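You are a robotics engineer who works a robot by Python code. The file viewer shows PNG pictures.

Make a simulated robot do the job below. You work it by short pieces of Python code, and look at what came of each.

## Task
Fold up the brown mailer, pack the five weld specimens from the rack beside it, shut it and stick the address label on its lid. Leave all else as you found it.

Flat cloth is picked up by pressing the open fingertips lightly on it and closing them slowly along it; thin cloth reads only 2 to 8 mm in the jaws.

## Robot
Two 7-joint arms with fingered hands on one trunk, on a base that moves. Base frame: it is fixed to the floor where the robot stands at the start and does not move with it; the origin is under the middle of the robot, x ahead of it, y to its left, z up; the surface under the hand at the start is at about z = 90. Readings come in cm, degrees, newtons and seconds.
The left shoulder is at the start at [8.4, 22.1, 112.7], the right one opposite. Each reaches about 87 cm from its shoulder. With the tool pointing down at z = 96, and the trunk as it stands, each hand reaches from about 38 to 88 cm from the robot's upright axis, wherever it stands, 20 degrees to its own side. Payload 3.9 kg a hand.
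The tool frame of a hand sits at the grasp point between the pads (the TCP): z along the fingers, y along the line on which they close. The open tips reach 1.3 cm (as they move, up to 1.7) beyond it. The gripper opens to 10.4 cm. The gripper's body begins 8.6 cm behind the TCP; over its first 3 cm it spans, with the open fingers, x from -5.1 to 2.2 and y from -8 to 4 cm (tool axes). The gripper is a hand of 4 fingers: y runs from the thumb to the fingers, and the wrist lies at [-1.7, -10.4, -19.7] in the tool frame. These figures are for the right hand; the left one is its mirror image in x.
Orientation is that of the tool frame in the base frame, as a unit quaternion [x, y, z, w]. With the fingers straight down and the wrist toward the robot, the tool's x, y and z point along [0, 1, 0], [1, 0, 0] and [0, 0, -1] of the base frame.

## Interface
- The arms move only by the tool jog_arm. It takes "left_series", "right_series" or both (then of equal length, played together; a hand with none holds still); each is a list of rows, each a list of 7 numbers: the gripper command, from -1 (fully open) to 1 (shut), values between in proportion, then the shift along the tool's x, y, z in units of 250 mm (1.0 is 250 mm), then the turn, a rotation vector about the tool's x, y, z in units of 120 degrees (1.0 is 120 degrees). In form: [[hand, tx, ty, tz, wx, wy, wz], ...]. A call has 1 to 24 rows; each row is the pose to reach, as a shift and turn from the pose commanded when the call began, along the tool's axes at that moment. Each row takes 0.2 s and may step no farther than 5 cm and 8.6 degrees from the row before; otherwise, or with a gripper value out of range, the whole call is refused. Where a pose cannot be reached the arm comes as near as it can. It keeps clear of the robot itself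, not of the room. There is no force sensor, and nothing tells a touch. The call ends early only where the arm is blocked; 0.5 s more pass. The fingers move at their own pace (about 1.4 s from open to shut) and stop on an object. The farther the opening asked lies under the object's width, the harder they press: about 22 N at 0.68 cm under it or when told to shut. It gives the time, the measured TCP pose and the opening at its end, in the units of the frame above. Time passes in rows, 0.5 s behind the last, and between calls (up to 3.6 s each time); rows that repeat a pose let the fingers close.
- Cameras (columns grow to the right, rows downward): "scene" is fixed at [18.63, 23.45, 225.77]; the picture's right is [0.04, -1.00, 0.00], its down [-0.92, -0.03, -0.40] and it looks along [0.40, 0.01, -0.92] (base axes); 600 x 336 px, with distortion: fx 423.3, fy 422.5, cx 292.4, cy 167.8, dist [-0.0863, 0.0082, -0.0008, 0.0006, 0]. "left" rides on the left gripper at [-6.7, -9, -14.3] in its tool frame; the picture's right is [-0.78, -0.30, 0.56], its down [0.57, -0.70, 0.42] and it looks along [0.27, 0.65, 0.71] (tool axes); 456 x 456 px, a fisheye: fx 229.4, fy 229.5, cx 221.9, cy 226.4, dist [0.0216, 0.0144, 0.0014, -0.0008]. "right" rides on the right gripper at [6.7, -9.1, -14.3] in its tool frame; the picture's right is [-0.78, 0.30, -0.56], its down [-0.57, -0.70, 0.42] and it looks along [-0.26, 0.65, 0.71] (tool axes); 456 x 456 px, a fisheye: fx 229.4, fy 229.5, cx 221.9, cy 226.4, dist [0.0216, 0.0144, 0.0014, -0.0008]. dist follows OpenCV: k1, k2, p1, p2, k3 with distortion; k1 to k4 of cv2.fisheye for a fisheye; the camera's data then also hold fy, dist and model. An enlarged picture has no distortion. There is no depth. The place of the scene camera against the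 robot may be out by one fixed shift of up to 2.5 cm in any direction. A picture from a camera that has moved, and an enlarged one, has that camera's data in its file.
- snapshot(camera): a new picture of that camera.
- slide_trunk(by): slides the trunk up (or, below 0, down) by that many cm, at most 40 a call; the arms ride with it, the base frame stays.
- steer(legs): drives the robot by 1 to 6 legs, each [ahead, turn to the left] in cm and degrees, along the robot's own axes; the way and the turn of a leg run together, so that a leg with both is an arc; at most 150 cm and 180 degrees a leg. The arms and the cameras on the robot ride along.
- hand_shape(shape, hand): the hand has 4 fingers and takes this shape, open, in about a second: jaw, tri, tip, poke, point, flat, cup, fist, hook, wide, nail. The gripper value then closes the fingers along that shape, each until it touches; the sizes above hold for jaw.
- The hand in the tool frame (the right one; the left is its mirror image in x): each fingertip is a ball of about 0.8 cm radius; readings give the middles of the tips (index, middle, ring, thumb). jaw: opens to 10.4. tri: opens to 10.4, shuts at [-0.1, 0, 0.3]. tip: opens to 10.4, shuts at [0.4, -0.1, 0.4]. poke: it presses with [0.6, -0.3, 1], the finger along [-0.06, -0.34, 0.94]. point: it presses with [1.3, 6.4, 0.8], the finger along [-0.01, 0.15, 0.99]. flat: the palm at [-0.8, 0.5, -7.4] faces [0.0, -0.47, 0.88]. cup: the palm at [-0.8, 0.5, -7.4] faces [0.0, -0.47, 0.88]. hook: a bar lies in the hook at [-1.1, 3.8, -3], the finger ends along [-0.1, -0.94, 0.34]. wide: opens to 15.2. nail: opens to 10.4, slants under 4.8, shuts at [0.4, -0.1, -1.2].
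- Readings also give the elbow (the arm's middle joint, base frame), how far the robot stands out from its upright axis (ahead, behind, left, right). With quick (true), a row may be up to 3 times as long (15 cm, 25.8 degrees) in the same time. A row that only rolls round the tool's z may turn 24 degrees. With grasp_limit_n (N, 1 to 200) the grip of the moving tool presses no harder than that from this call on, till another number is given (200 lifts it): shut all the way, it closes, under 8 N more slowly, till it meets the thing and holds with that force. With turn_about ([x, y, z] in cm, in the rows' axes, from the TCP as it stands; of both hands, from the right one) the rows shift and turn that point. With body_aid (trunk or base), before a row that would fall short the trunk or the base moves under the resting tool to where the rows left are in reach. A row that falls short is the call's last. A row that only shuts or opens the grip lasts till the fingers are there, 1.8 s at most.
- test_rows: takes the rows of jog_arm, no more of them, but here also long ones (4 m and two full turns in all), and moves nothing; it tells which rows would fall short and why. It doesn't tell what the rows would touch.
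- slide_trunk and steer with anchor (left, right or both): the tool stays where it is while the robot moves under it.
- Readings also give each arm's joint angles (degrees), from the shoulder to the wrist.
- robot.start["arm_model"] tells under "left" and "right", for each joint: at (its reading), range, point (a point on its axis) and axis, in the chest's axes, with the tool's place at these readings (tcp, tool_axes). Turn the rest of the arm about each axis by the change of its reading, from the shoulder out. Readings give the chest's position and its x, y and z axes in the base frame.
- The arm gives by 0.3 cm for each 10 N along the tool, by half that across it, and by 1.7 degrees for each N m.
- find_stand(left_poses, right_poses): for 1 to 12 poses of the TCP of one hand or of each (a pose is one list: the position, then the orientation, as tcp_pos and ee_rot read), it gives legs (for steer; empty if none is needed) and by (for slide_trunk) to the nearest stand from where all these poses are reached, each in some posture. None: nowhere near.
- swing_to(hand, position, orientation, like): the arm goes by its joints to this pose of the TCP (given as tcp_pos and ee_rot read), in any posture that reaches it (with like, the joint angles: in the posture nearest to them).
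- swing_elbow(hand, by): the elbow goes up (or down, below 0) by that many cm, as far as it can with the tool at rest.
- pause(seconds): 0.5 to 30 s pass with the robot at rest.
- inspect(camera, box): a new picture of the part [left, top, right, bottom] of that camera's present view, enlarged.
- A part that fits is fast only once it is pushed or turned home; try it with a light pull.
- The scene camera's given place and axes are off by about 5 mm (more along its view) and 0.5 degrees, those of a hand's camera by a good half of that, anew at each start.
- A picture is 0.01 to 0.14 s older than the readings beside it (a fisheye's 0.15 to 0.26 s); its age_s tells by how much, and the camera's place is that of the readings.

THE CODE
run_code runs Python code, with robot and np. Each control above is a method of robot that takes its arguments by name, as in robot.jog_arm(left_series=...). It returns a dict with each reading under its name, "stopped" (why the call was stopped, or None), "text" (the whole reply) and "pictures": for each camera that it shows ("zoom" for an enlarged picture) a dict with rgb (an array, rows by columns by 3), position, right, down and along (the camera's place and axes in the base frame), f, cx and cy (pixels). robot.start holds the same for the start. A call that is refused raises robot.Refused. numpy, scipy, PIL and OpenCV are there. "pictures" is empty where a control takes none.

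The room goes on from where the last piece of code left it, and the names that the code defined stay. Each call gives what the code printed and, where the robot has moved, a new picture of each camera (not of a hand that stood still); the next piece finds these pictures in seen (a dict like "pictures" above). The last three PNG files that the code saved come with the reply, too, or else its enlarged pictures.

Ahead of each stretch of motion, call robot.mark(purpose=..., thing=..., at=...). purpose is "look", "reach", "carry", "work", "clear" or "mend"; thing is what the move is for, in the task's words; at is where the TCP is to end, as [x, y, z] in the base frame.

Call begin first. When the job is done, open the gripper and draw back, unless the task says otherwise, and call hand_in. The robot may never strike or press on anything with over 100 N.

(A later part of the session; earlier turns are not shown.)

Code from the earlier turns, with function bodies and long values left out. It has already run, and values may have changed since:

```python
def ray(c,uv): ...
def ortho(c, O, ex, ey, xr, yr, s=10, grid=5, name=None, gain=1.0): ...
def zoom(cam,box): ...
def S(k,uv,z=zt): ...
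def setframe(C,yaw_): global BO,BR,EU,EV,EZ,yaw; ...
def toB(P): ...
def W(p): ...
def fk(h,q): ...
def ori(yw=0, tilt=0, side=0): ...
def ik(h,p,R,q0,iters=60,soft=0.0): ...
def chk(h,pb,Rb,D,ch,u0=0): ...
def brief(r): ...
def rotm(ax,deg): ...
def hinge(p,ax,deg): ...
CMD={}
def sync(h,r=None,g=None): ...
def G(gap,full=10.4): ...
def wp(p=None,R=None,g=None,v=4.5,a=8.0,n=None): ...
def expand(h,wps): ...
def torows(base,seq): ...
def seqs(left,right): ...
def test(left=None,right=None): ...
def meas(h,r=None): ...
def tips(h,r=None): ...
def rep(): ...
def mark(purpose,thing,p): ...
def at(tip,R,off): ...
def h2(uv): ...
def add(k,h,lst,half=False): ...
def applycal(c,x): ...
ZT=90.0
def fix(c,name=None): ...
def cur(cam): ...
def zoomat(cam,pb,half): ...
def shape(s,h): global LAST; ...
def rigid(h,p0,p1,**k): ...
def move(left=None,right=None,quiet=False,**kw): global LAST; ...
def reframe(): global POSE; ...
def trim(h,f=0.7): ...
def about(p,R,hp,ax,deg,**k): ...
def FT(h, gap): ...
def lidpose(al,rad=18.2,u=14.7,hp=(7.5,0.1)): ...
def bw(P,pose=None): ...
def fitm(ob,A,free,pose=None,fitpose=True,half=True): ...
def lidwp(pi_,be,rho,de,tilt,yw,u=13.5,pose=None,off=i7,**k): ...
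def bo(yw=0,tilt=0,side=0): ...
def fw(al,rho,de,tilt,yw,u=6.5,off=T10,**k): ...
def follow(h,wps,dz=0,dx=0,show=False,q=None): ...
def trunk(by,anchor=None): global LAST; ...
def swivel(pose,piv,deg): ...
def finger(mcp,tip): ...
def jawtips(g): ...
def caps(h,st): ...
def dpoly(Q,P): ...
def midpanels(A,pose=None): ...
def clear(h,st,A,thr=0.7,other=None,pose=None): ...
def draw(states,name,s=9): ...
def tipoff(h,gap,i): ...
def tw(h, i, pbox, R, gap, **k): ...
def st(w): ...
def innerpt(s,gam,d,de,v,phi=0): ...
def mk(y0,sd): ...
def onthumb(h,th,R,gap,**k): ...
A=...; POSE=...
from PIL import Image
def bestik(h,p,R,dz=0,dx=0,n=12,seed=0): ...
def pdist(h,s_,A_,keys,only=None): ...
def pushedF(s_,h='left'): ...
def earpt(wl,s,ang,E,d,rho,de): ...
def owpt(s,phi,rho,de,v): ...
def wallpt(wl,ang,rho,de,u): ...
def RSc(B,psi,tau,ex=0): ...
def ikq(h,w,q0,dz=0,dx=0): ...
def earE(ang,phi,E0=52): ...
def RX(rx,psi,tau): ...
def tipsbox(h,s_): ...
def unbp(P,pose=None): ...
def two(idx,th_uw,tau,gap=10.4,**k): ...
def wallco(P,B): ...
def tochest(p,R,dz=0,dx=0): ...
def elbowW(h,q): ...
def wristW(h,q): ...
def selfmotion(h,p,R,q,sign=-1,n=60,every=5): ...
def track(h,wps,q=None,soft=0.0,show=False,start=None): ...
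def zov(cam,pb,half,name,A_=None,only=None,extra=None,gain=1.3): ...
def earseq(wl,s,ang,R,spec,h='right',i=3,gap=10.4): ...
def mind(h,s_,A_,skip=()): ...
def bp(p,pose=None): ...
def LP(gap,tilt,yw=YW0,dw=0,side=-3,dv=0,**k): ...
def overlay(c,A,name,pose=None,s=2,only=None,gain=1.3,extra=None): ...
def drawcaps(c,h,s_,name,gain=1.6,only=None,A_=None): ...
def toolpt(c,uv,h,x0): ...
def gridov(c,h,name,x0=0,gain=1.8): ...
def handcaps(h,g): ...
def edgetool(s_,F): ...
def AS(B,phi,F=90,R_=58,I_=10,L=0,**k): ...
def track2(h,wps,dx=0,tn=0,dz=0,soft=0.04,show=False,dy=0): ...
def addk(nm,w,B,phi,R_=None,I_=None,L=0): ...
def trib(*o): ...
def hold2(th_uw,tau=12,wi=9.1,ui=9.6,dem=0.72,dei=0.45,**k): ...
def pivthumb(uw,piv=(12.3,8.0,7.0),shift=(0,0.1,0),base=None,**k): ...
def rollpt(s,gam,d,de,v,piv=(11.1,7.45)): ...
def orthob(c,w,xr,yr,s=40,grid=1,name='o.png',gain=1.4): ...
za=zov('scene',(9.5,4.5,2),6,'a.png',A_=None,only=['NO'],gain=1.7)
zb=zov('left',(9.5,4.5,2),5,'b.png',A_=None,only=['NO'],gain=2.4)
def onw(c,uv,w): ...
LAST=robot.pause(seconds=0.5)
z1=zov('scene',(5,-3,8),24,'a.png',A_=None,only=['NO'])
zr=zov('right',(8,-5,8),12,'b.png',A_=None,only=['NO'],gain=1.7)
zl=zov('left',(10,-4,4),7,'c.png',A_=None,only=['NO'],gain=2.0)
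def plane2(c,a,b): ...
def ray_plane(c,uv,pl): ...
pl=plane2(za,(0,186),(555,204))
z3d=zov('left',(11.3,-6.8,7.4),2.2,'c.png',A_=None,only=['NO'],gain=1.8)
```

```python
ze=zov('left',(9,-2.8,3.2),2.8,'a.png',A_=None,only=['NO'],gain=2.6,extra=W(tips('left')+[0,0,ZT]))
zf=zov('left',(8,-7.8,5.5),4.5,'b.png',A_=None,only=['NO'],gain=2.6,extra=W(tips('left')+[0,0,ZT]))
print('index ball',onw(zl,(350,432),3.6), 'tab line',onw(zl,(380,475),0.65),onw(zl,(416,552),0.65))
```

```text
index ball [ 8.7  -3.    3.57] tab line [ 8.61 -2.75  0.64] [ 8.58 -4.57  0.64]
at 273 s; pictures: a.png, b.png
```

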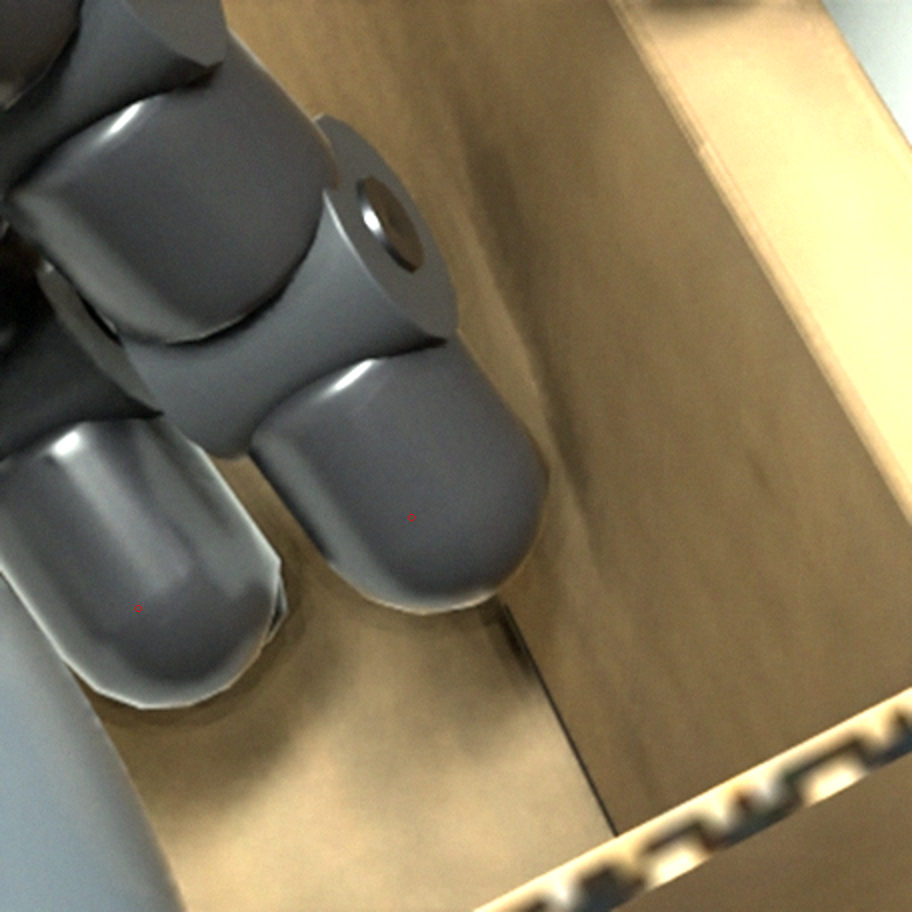

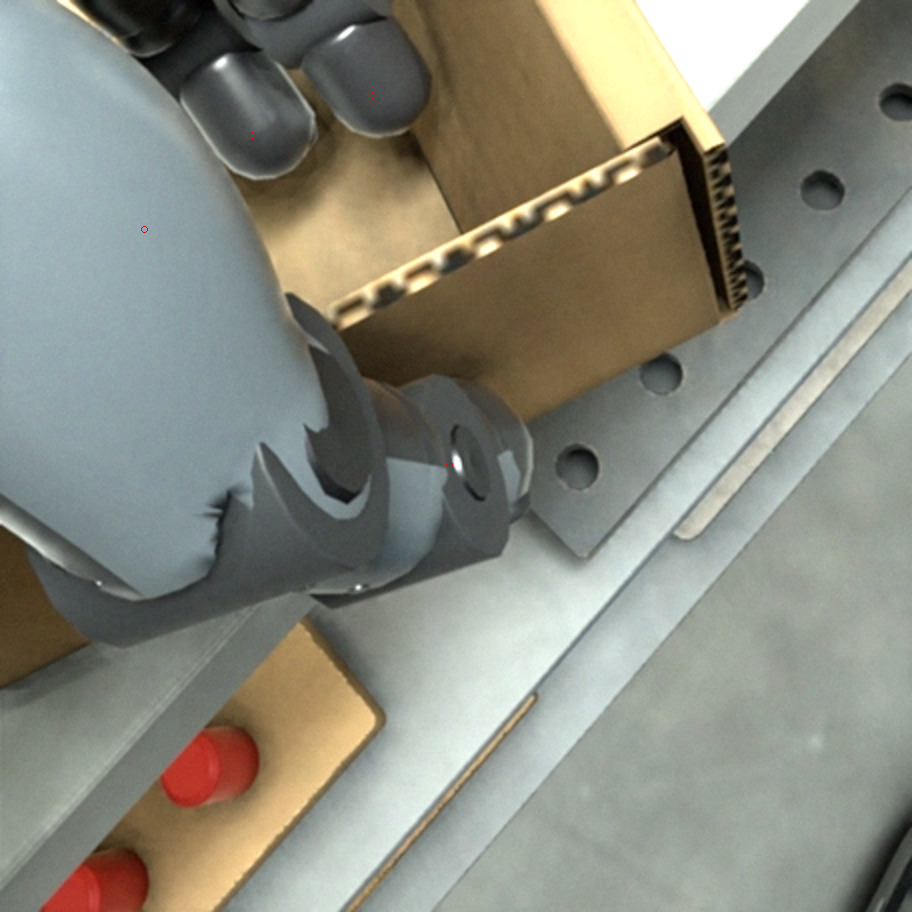

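```python
A.update(F=88,B=89.4,Or=89.6,Ir=70)
P2=[tw('left',0,(8.6,-1.9,3.0),bo(0,-10,-14),5.1),tw('left',0,(8.35,-1.7,2.9),bo(0,-10,-13),5.6),wp(n=3)]
P2+=[tw('left',0,(u,-1.7,w),bo(0,-10,sd),5.6,v=0.35) for u,w,sd in [(8.8,3.2,-14),(9.1,3.65,-15),(9.4,4.0,-16)]]
print(pushedF(st(P2[-1])),clear('left',st(P2[-1]),dict(A,Ir=76),0.5,other=CMD['right']))
mark('mend','mailer right inner wall',P2[-1]['p'])
move(left=P2)
print(np.round(unbp(tips('left')),2).tolist(), np.round(unbp(tips('right')),2).tolist())
z1=zov('scene',(0,1,3),17,'a.png',A_=dict(A,Ir=76),only=['base','Ir','Il','F'])
z2=zov('left',(10,-2,4),8,'b.png',A_=dict(A,Ir=79),only=['NO'],gain=1.8)
z3=zov('right',(11,-4,5),7,'c.png',A_=None,only=['NO'],gain=1.8)
```

```text
87.0 idxT/Ir:-0.1 thT/F:0.2 thM/F:0.2 thI/F:0.2 idxM/Ir:0.5 idxM/o_thT:1.5
t 275.8
 left p[ 3.46 -2.74  4.78] err[-0.88  0.38  0.03] rot[0.35 1.08 1.56] gap 5.67 q[42, 18, -71, 109, 28, -74, 64]
    tool tips [[-1.1, 3.84, 0.44], [1.02, 3.49, 0.39], [3.26, 3.58, 0.08], [-0.02, -3.78, 0.31]]
    box tips [[5.95, 0.31, 4.0], [3.88, 0.68, 3.56], [1.82, 1.56, 3.26], [2.14, -6.28, 5.13]]
 right p[8.92 4.52 8.16] err[ 0.33 -0.04  0.32] rot[-1.48  0.04  1.21] gap 10.14 q[33, 91, -91, 121, 78, 43, 66]
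    tool tips [[1.18, 5.54, 0.42], [-1.07, 5.9, 0.43], [-3.55, 5.91, -0.04], [-0.03, -6.17, 0.15]]
    box tips [[8.65, 10.09, 9.28], [9.14, 10.43, 7.08], [10.13, 10.4, 4.76], [8.35, -1.62, 8.04]]
[[8.48, -1.4, 3.96], [6.43, -1.79, 3.53], [4.21, -1.71, 3.24], [7.28, -8.85, 5.09]] [[7.52, 8.61, 9.2], [7.86, 9.11, 7.02], [8.79, 9.42, 4.72], [11.38, -2.34, 7.98]]
at 276 s; pictures: scene, right, left, a.png, b.png, c.png
```

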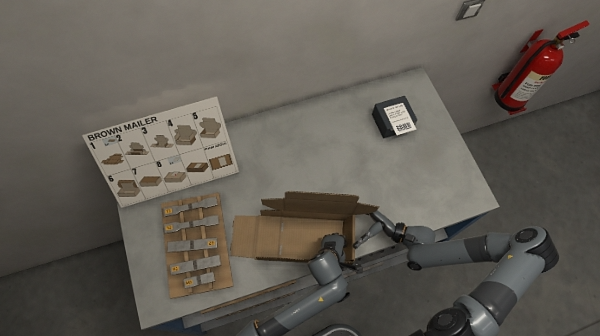

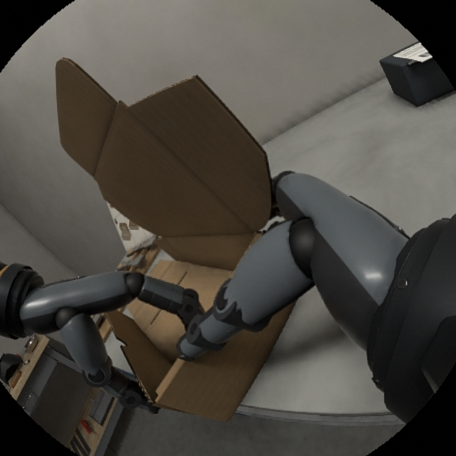

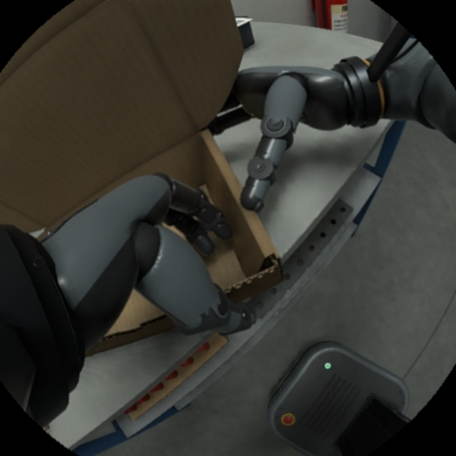

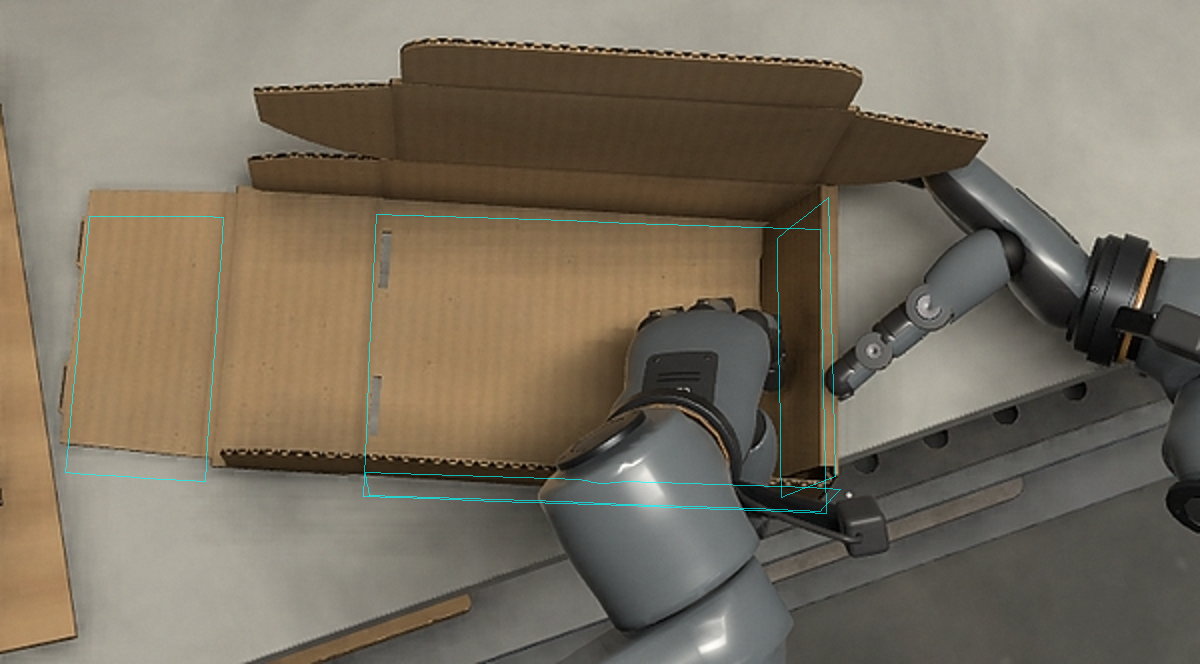

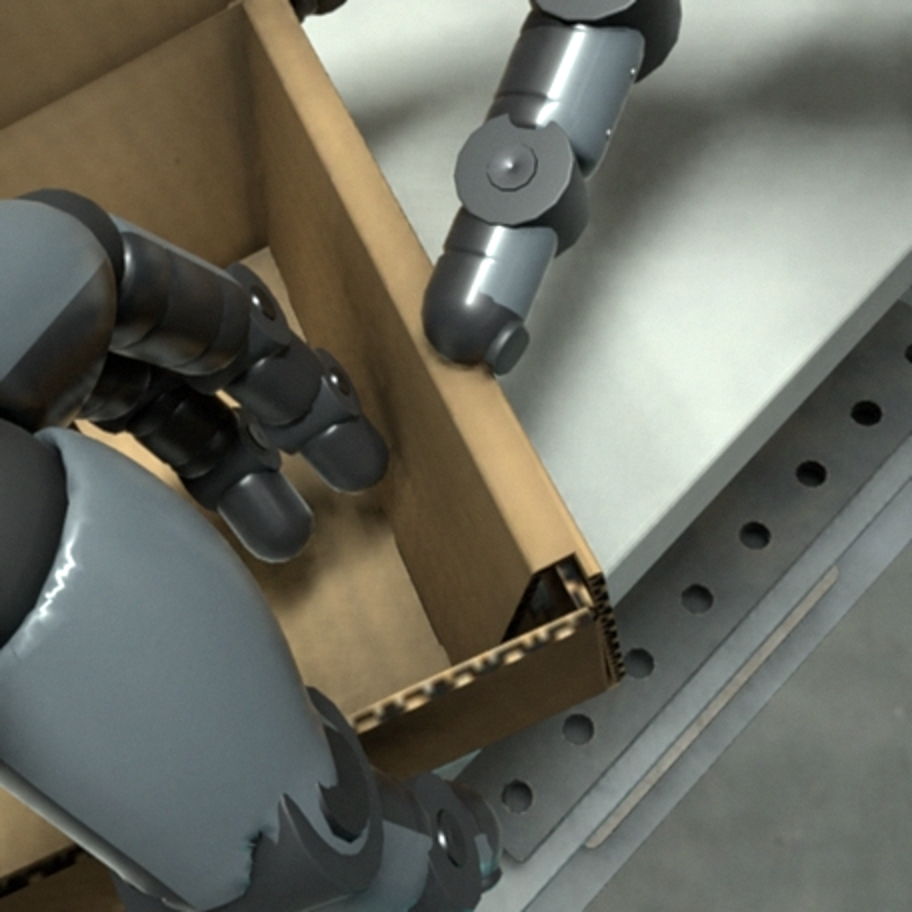

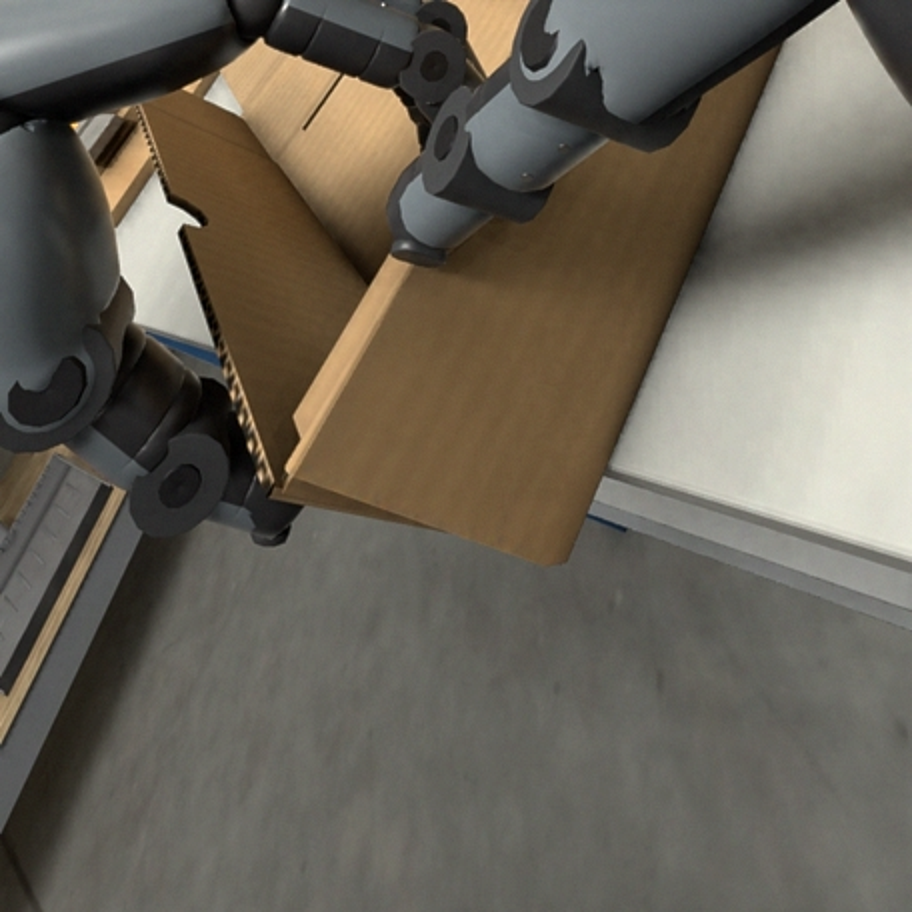

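```python
zg=zov('left',(10.7,-6,6.0),2.2,'a.png',A_=None,only=['NO'],gain=4.5)
zh=zov('scene',(10.7,-6,5.5),3.5,'b.png',A_=None,only=['NO'],gain=2.2)
zi=zov('scene',(10.3,6,5),4,'c.png',A_=None,only=['NO'],gain=2.0)
```

```text
at 276 s; pictures: a.png, b.png, c.png
```

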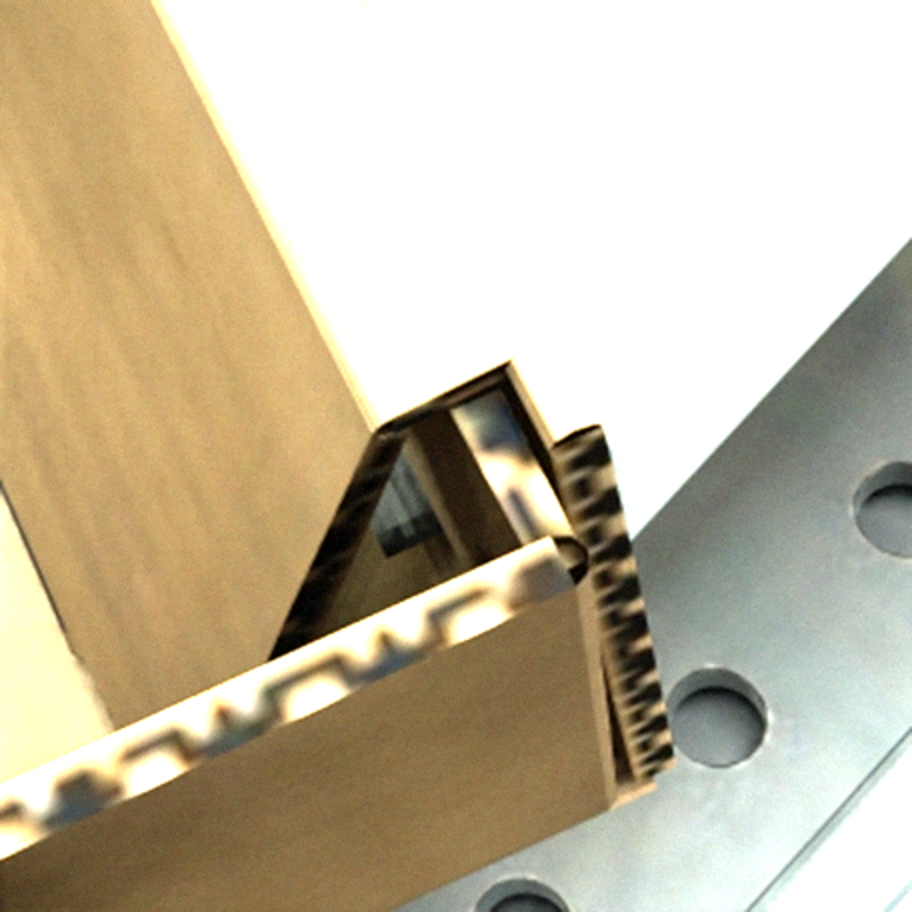

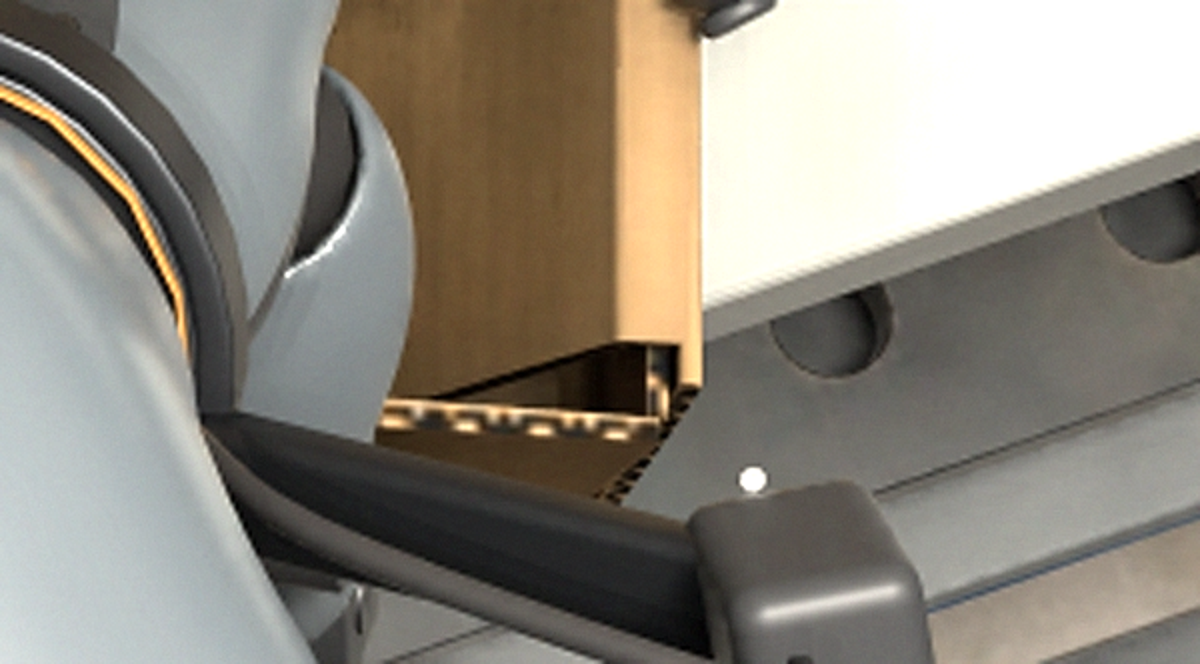

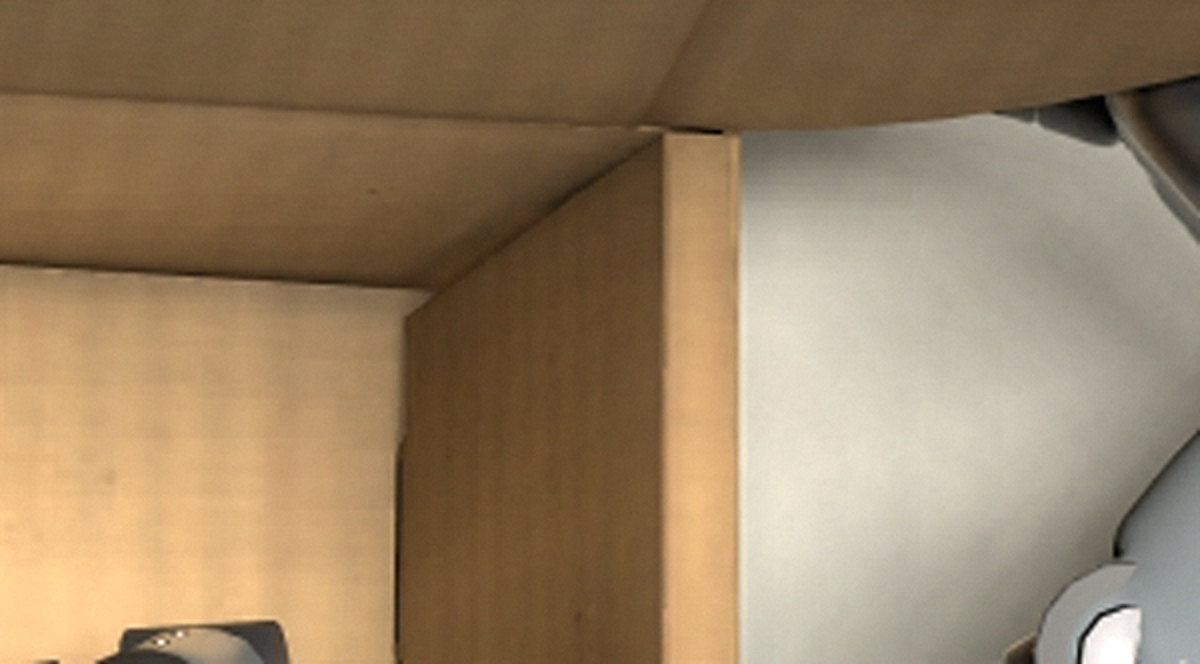

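```python
zb=zov('left',(9.5,5.5,3),5,'a.png',A_=None,only=['NO'],gain=2.4)
ob=[(z1,'slotl1',None,(385,259)),(z1,'slotl-1',None,(374,405)),(z1,'Il',1,(61,443)),(z1,'Il',2,(91,190)),(z1,'Ol',2,(238,186)),(z1,'Ol',1,(212,465)),
    (zi,'Or',2,(735,128)),(zh,'Or',1,(692,385)),(zg,'Or',1,(578,437)),(zg,'F',2,(563,560)),(zg,'Or',0,(655,778)),(z1,'EFl',2,(222,457)),(z1,'EBl',2,(248,163)),(zi,'Ir',2,(407,316)),(z3,'Or',0,(563,563)),(z3,'Or',1,(286,478))]
ps,A2=fitm(ob,dict(A,Ir=66),['F','B','Or','Ir'])
POSE[:]=ps
print('tab line',onw(zg,(0,482),0.64),onw(zg,(72,650),0.64),onw(zi,(398,460),0.64),onw(zi,(398,650),0.64),'corner',onw(zi,(407,316),1.0))
print('bridge end',trib((zg,(377,428)),(zh,(615,341))),trib((zg,(511,362)),(zh,(680,342))),trib((zg,(602,425)),(zh,(702,384))))
print('ear top',trib((zg,(450,408)),(zh,(647,348))),'F top',trib((zg,(552,537)),(zh,(660,416))))
print('slot corner',onw(zg,(385,557),0.4),onw(zg,(438,537),0.4))
print(np.round(unbp(tips('left')),2).tolist(), np.round(unbp(tips('right')),2).tolist())
```

```text
pose [ -1.46   5.48 -22.39] {'F': 85.6, 'B': 92.9, 'Or': 90.3, 'Ir': 69.9} res [0.06 0.09 0.03 0.04 0.06 0.04 0.23 0.07 0.2  0.3  0.25 0.39 0.19 0.05 0.12 0.35]
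tab line [ 8.58 -3.7   0.63] [ 8.57 -4.99  0.63] [8.65 4.97 0.63] [8.68 2.63 0.63] corner [8.69 6.67 0.99]
bridge end (array([10.76, -7.27,  8.79]), [0.01, 0.01]) (array([11.39, -7.26,  8.84]), [0.02, 0.02]) (array([11.58, -7.72,  9.04]), [0.03, 0.03])
ear top (array([11.07, -7.34,  8.86]), [0.0, 0.0]) F top (array([11.17, -8.08,  9.14]), [0.0, 0.0])
slot corner [10.72 -5.25  0.4 ] [11.1  -5.27  0.4 ]
[[8.75, -1.93, 3.96], [6.71, -2.38, 3.53], [4.49, -2.36, 3.24], [7.75, -9.42, 5.09]] [[7.53, 8.05, 9.2], [7.85, 8.55, 7.02], [8.77, 8.89, 4.72], [11.68, -2.8, 7.98]]
at 276 s; pictures: a.png
```

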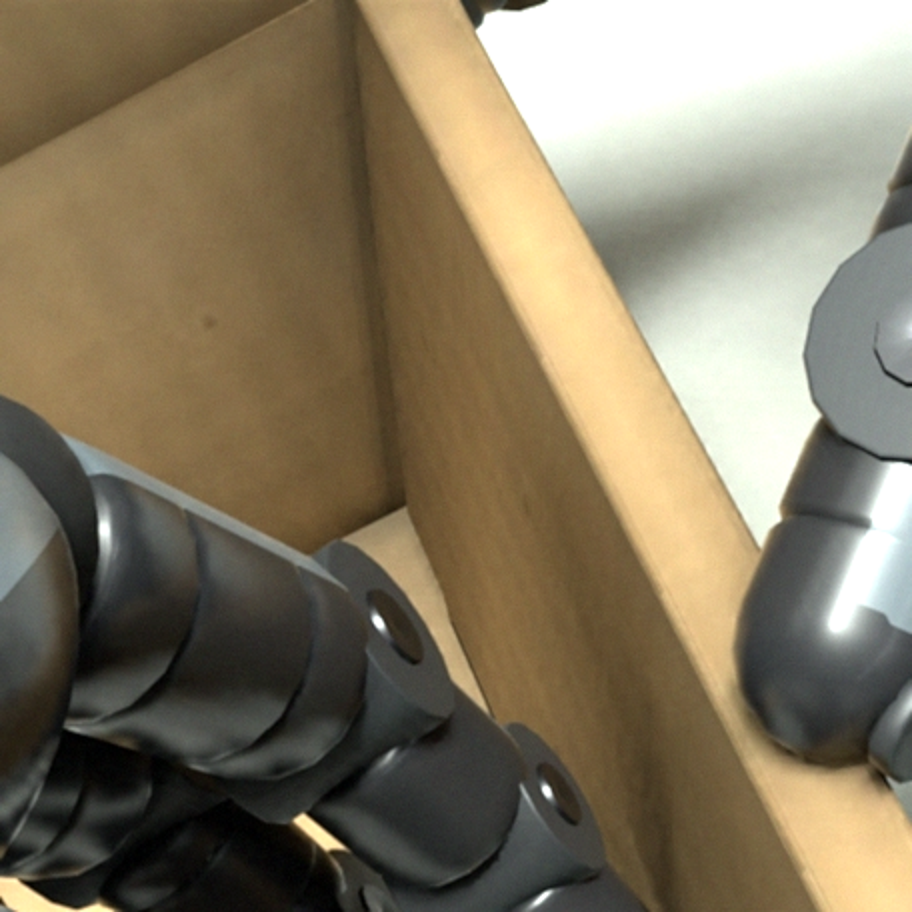

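```python
A.update(F=85.6,B=92.5,Or=90.3,Ir=69.9)
sR=[*meas('right'),-1.]
print(clear('right',sR,A,0.9))
for n,a,b,r in caps('right',sR): print(n,np.round(unbp(a),1),np.round(unbp(b),1),r)
print(clear('left',[*meas('left'),G(5.6)],A,0.9))
for n,a,b,r in caps('left',[*meas('left'),G(5.6)]): print(n,np.round(unbp(a),1),np.round(unbp(b),1),r)
zov('scene',(10,5,8),13,'a.png',A_=A,gain=1.5)
zov('right',(11,6,8),9,'b.png',A_=A,only=['NO'],gain=1.8)
zov('left',(12,6,7),7,'c.png',A_=A,only=['NO'],gain=2.2)
```

```text
thT/Rr:-0.4 thT/Or:-0.4 palm/Dr:-0.2 thT/Ir:-0.1 thT/EFr:0.0 idxP/Dr:0.3 midT/B:0.6 idxT/L:0.6 midT/L:0.7
idxP [15.7  7.7 10.8] [11.5  8.9 10.1] 1.0
idxM [11.5  8.9 10.1] [9.1 8.8 9.6] 0.92
idxT [9.1 8.8 9.6] [7.4 8.5 9.2] 0.82
palm [15.7  7.7 10.8] [20.6  3.5 11. ] 1.35
midP [15.9  8.2  8.6] [11.8  9.8  7.9] 1.0
midM [11.8  9.8  7.9] [9.4 9.4 7.4] 0.92
midT [9.4 9.4 7.4] [7.8 8.7 7. ] 0.82
palm [15.9  8.2  8.6] [21.   3.6  9.3] 1.35
ringP [16.6  8.1  6.5] [12.6 10.   5.7] 1.0
ringM [12.6 10.   5.7] [10.2  9.6  5.2] 0.92
ringT [10.2  9.6  5.2] [8.7 9.  4.8] 0.82
palm [16.6  8.1  6.5] [21.3  3.7  7.6] 1.35
thT [13.5 -1.9  8.5] [11.7 -2.6  8. ] 0.84
thI [13.5 -1.9  8.5] [13.5 -1.9  8.5] 1.0
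thM [16.2 -0.   9.2] [13.5 -1.9  8.5] 0.9
thK [16.2 -0.   9.2] [16.2 -0.   9.2] 1.2
thP [19.2  4.2 10.4] [16.7  0.5  9.4] 1.3
flange [25.   1.6  9.4] [26.4  1.2  9.6] 3.6
wrist [30.3 -0.2 10.3] [31.6 -0.6 10.5] 5.0
cam [25.2 -2.  17.8] [28.2 -3.5 19.3] 1.8
camarm [25.4 -1.9 17.5] [25.2  0.2 13. ] 1.0
idxT/Ir:0.2 thM/F:0.4 thI/F:0.4 thT/F:0.5
idxP [ 6.7 -1.8 11.7] [ 7.6 -0.3  7.6] 1.0
idxM [ 7.6 -0.3  7.6] [ 8.2 -1.1  5.3] 0.92
idxT [ 8.2 -1.1  5.3] [ 8.6 -2.2  4. ] 0.82
palm [ 6.7 -1.8 11.7] [ 5.5 -6.9 15.6] 1.35
midP [ 4.6 -1.6 10.9] [ 5.6 -0.   6.8] 1.0
midM [ 5.6 -0.   6.8] [ 6.3 -1.   4.6] 0.92
midT [ 6.3 -1.   4.6] [ 6.6 -2.3  3.5] 0.82
palm [ 4.6 -1.6 10.9] [ 3.8 -6.9 15.2] 1.35
ringP [ 2.5 -2.1 10.5] [ 3.4 -0.1  6.6] 1.0
ringM [ 3.4 -0.1  6.6] [ 4.1 -1.1  4.4] 0.92
ringT [ 4.1 -1.1  4.4] [ 4.5 -2.3  3.3] 0.82
palm [ 2.5 -2.1 10.5] [ 2.1 -7.  14.7] 1.35
thT [ 7.3 -9.5  7. ] [ 7.7 -9.2  5.1] 0.84
thI [ 7.3 -9.5  7. ] [ 7.3 -9.5  7. ] 1.0
thM [ 6.4 -8.9 10.4] [ 7.3 -9.5  7. ] 0.9
thK [ 6.4 -8.9 10.4] [ 6.4 -8.8 10.4] 1.2
thP [ 5.4 -6.  14.2] [ 6.2 -8.4 11. ] 1.3
flange [ 2.4 -9.6 18.6] [  2.1 -10.2  19.8] 3.6
wrist [  1.2 -12.2  23.5] [  1.  -12.8  24.6] 5.0
cam [ 10.4 -12.3  22.2] [ 10.7 -14.2  25.3] 1.8
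camarm [ 10.  -12.3  22.2] [  5.8 -10.6  20.2] 1.0
at 276 s; pictures: a.png, b.png, c.png
```

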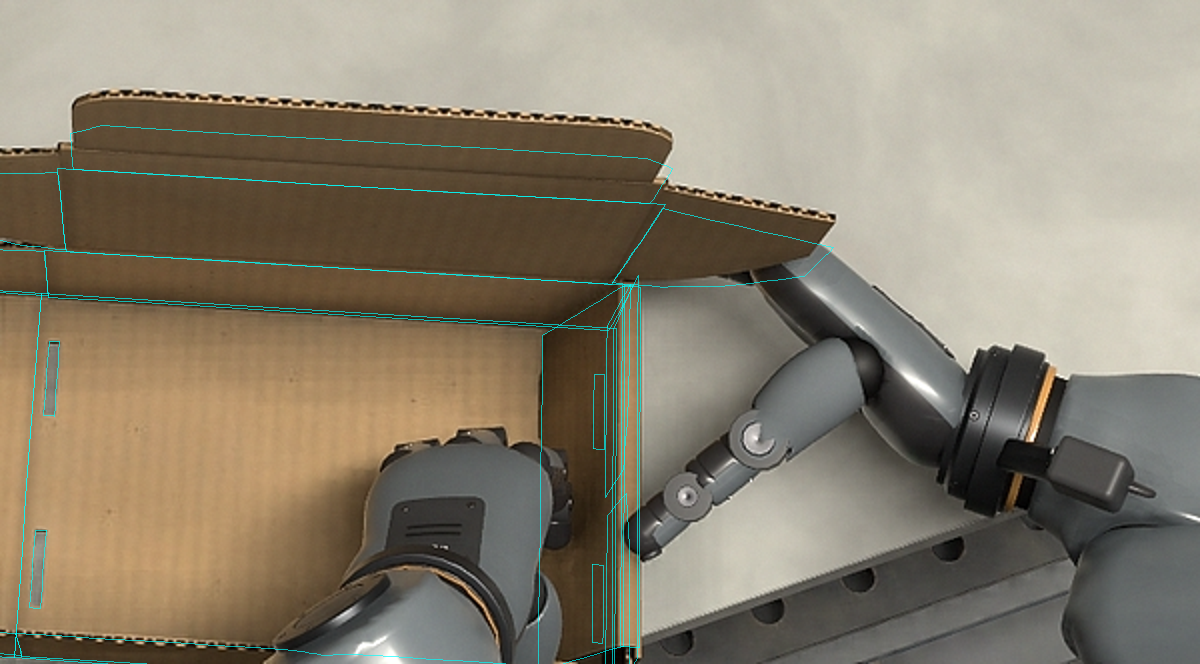

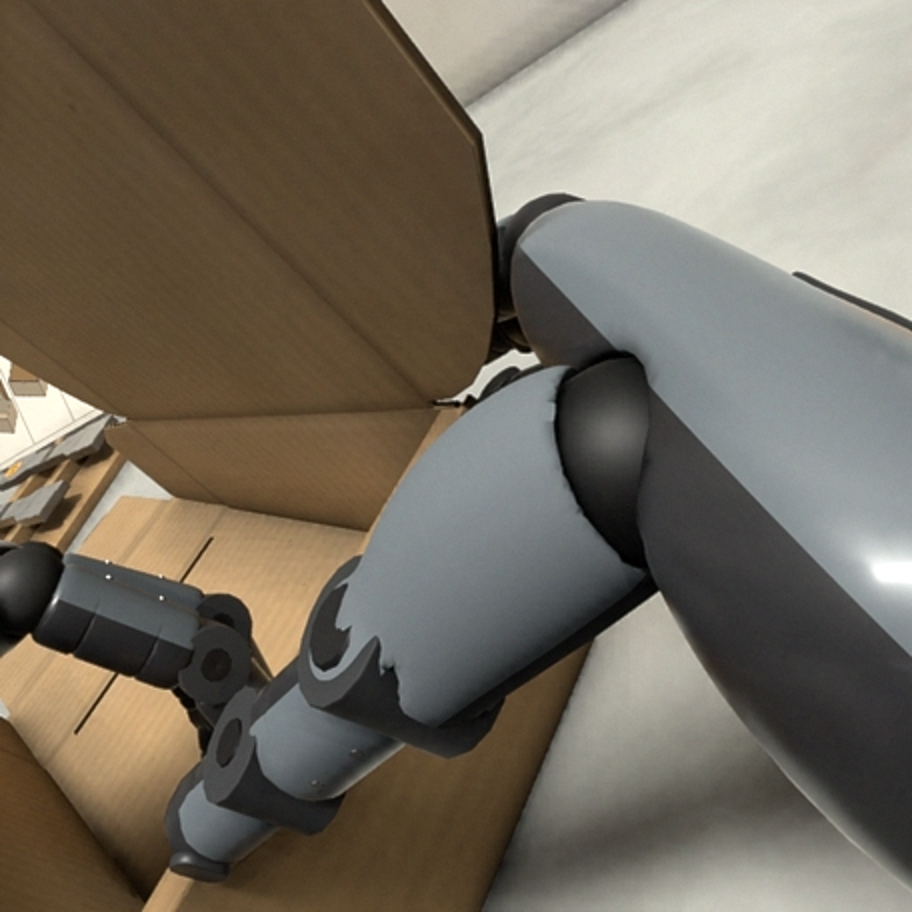

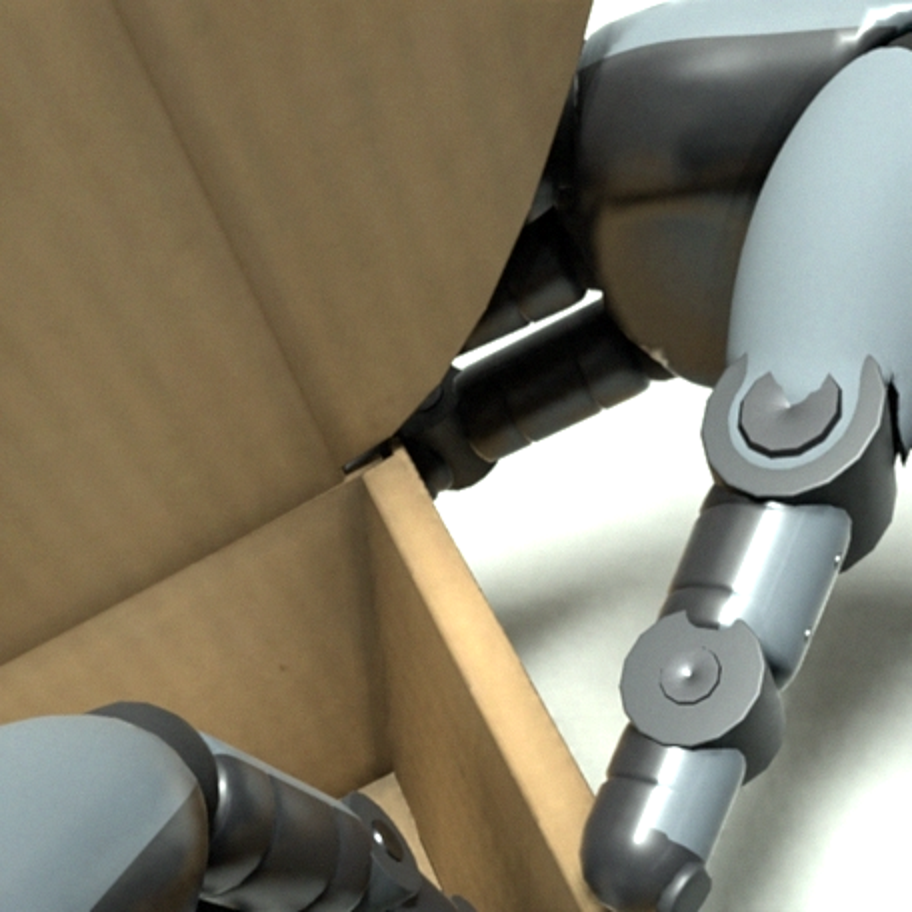

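```python
zov('scene',(-27.2,3.9,0.2),3,'a.png',A_=None,only=['NO'],gain=1.3)
c=cur('scene'); z=robot.inspect(camera='scene',box=[85,105,240,200])['pictures']['zoom']; Image.fromarray(z['rgb']).resize((z['rgb'].shape[1]*2,z['rgb'].shape[0]*2),Image.BICUBIC).save('b.png')
z=robot.inspect(camera='scene',box=[170,112,230,146])['pictures']['zoom']; Image.fromarray(z['rgb']).resize((z['rgb'].shape[1]*2,z['rgb'].shape[0]*2),Image.BICUBIC).save('c.png')
```

```text
at 276 s; pictures: a.png, b.png, c.png
```

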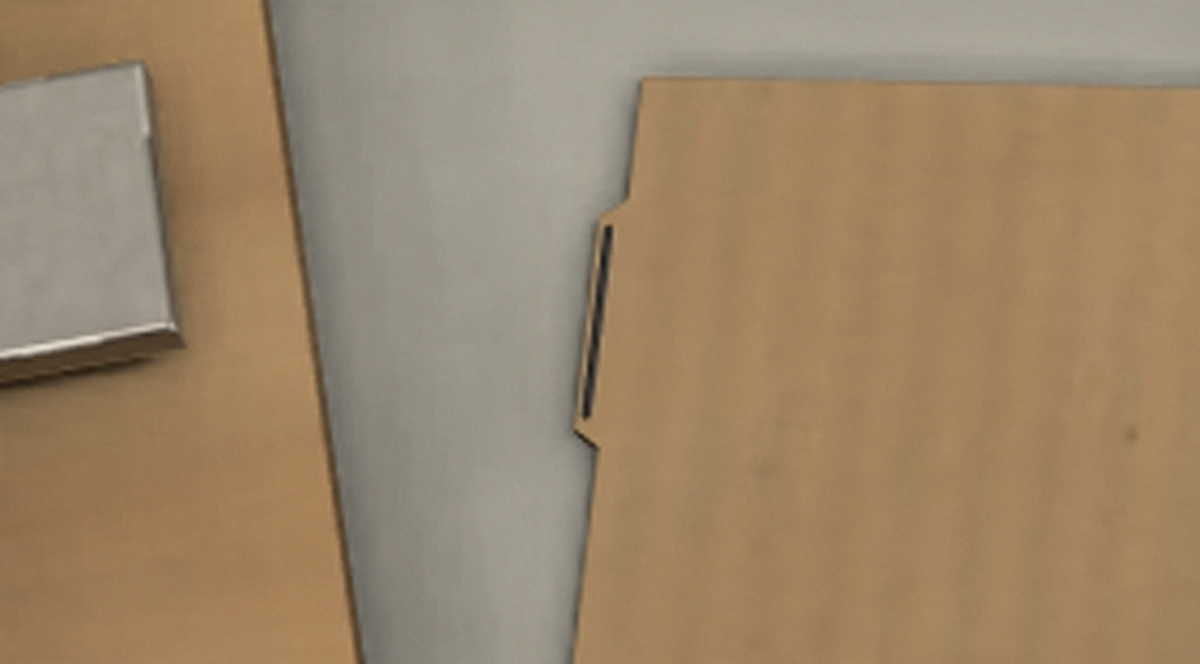

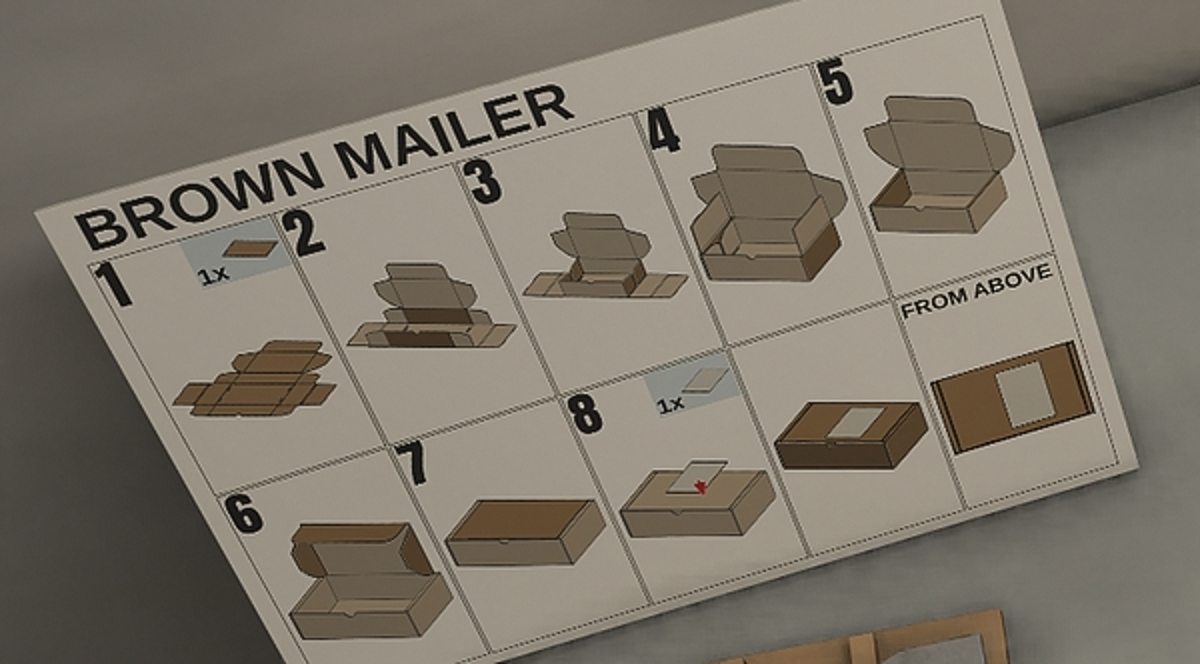

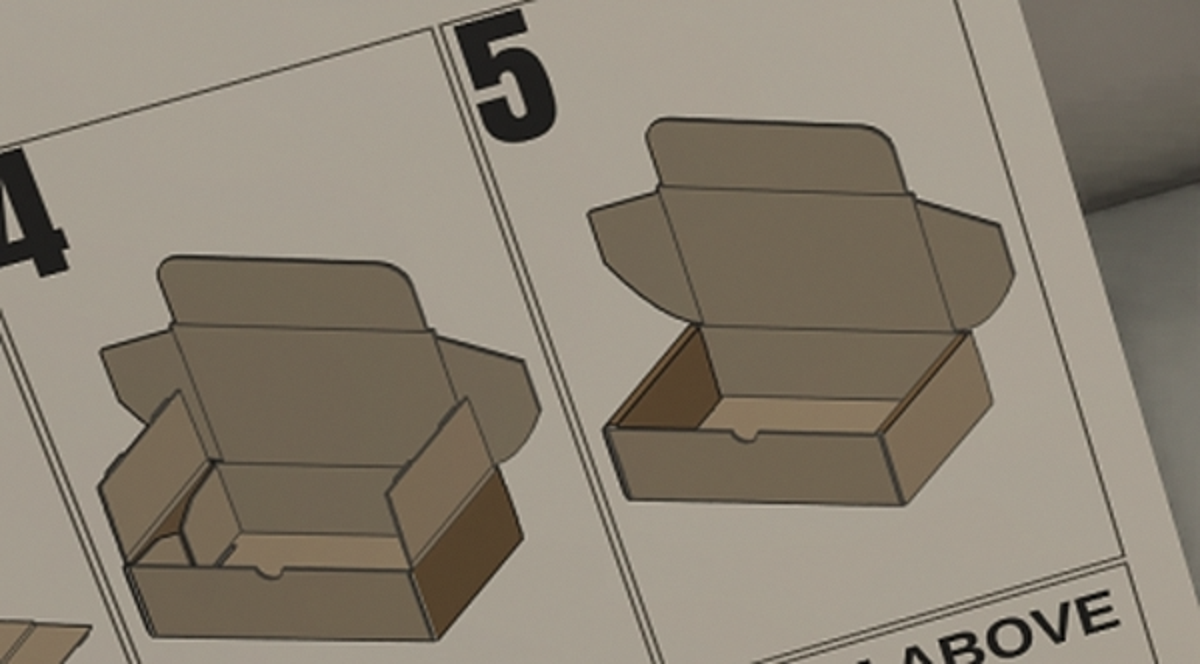

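```python
A.update(B=90,L=2)
res=[]
for yw in (0,-15,-30,15):
  for tilt in (-30,-20,-10):
    for sd in (-4,-8,-12):
      for gap in (5.6,6.6,7.6):
        R=bo(yw,tilt,sd); m=[]
        for (u,w,gm) in ((7.85,1.4,70),(10.25,1.9,90)):
            s_=st(tw('left',0,(u,-2.6,w),R,gap)); m.append(mind('left',s_,dict(A,Ir=gm,F=85),skip={('idxT','Ir'),('idxT','EFr'),('idxT','Or'),('idxT','base'),('idxT','slotr-1'),('idxM','EFr')}))
        res.append((min(m[0][0],m[1][0]),yw,tilt,sd,gap,m))
for r_ in sorted(res,key=lambda x:-x[0])[:14]:
    w_=tw('left',0,(9,-2.6,1.5),bo(*r_[1:4]),r_[4])
    print(r_, min(track2('left',[w_])))
```

```text
(0.22, 15, -30, -4, 7.6, [(0.22, 'midT/base'), (0.23, 'idxM/Ir')]) 22
(0.2, 15, -20, -4, 6.6, [(0.22, 'midT/base'), (0.2, 'idxM/Ir')]) 25
(0.18, 15, -20, -4, 7.6, [(0.22, 'midT/base'), (0.18, 'idxM/Ir')]) 25
(0.15, 15, -10, -4, 6.6, [(0.22, 'midT/base'), (0.15, 'idxM/Ir')]) 28
(0.13, 15, -10, -4, 7.6, [(0.22, 'midT/base'), (0.13, 'idxM/Ir')]) 27
(0.09, 15, -10, -4, 5.6, [(0.09, 'thK/F'), (0.17, 'idxM/Ir')]) 28
(0.08, 15, -20, -8, 6.6, [(0.08, 'midT/base'), (0.29, 'idxM/Ir')]) 29
(0.08, 15, -10, -8, 5.6, [(0.08, 'midT/base'), (0.26, 'idxM/Ir')]) 32
(0.08, 15, -10, -8, 6.6, [(0.08, 'midT/base'), (0.25, 'idxM/Ir')]) 32
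(0.07, 15, -30, -8, 7.6, [(0.07, 'midT/base'), (0.31, 'idxM/Ir')]) 25
(0.07, 15, -20, -8, 7.6, [(0.07, 'midT/base'), (0.28, 'idxM/Ir')]) 28
(0.07, 15, -10, -8, 7.6, [(0.07, 'midT/base'), (0.23, 'idxM/Ir')]) 31
(0.03, 0, -10, -8, 7.6, [(0.07, 'midT/base'), (0.03, 'idxM/Ir')]) 35
(0.01, 0, -20, -8, 7.6, [(0.07, 'midT/base'), (0.01, 'idxM/Ir')]) 34
at 276 s; pictures: none, as the robot has not moved
```

```python
def rot_about(h,P,ax,deg,shift=(0,0,0),base=None,**k):
    p0,R0_,g0=CMD[h] if base is None else base; Rb_=rotm([0,0,1],POSE[2]); M=Rb_@rotm(ax,deg)@Rb_.T; hp=bp(P)
    return wp(hp+M@(p0-hp)+Rb_@np.array(shift,float),M@R0_,g0,**k)
thc=tipsbox('right',CMD['right'])[3]; print('thumb cmd',thc)
Rr_=rot_about('right',(11.6,-2.7,8),[0,0,1],-8,shift=(0.15,0,0),a=3)
print(np.round(tipsbox('right',st(Rr_)),2).tolist(), clear('right',st(Rr_),dict(A,B=88,L=1),0.5))
RL=bo(10,-12,-6)
P3=[tw('left',0,(8.5,-2.2,3.9),bo(0,-10,-15),5.6),tw('left',0,(7.9,-2.4,2.7),bo(5,-11,-10),6.1),tw('left',0,(7.45,-2.6,1.55),RL,6.6,v=0.7),wp(n=2)]
P3+=[tw('left',0,(u,-2.6,w),RL,6.6,v=0.36) for u,w in [(8.0,1.55),(8.35,1.62),(8.7,1.7)]]
for w_,gm in zip(P3[:3]+P3[4:],(69,67,67,70,73,76)): print(clear('left',st(w_),dict(A,Ir=gm),0.35,other=st(Rr_)))
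print(track2('left',P3),track2('right',[Rr_]))
```

```text
thumb cmd [11.22 -2.75  7.55]
[[8.95, 8.92, 9.07], [9.39, 9.07, 6.84], [10.28, 9.29, 4.6], [11.37, -2.7, 7.55]] thT/Rr:-0.9 thT/Or:-0.8 idxP/Dr:-0.7 thT/Ir:-0.6 thT/EFr:-0.4 idxM/Dr:0.1 idxM/L:0.2 idxT/L:0.3 idxT/Dr:0.3
idxT/Ir:0.2 thM/F:0.3
idxT/Ir:0.2
idxT/Ir:0.1 midT/base:0.3
idxT/Ir:-0.0 midT/base:0.3
idxT/Ir:-0.0
idxT/Ir:0.0
[35, 35, 36, 35, 32, 32, 33, 32, 32, 32, 32, 32] [23, 21, 20, 18]
at 276 s; pictures: none, as the robot has not moved
```

```python
Rr_=rot_about('right',(11.6,-2.7,8),[0,0,1],-7,shift=(0.15,0,0),a=2.5)
mark('mend','mailer right inner wall',P3[-1]['p'])
move(left=P3,right=[wp(n=1),Rr_])
print(np.round(unbp(tips('left')),2).tolist(), np.round(unbp(tips('right')),2).tolist())
z1=zov('scene',(0,1,3),17,'a.png',A_=dict(A,Ir=76),only=['base','Ir','Il','F'])
z2=zov('left',(10,-2,4),8,'b.png',A_=dict(A,Ir=79),only=['NO'],gain=1.8)
z3=zov('right',(11,-4,5),7,'c.png',A_=None,only=['NO'],gain=1.8)
```

```text
t 278.5
 left p[ 3.23 -3.56  2.84] err[-0.46  0.32 -0.  ] rot[0.61 0.68 1.32] gap 6.35 q[43, 13, -76, 106, 22, -85, 73]
    tool tips [[-0.99, 3.75, 0.42], [1.05, 4.07, 0.4], [3.24, 4.12, -0.04], [-0.02, -4.16, 0.3]]
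    box tips [[4.99, -0.25, 1.77], [3.06, 0.45, 1.54], [0.91, 1.01, 1.76], [2.4, -7.62, 3.38]]
 right p[10.    4.41  7.83] err[ 0.54 -0.01 -0.01] rot[-0.56 -0.35  1.29] gap 9.73 q[34, 92, -93, 124, 89, 47, 56]
    tool tips [[1.3, 6.03, 0.19], [-1.07, 5.9, 0.43], [-3.55, 5.91, -0.04], [-0.16, -6.1, 0.0]]
    box tips [[10.67, 10.38, 9.22], [10.94, 10.26, 6.85], [11.94, 10.14, 4.54], [8.88, -1.58, 7.51]]
[[8.08, -2.81, 1.76], [6.05, -2.9, 1.53], [3.86, -3.19, 1.75], [8.49, -10.54, 3.35]] [[9.27, 9.09, 9.14], [9.57, 9.08, 6.79], [10.53, 9.35, 4.5], [12.15, -2.56, 7.45]]
at 279 s; pictures: scene, right, left, a.png, b.png, c.png
```

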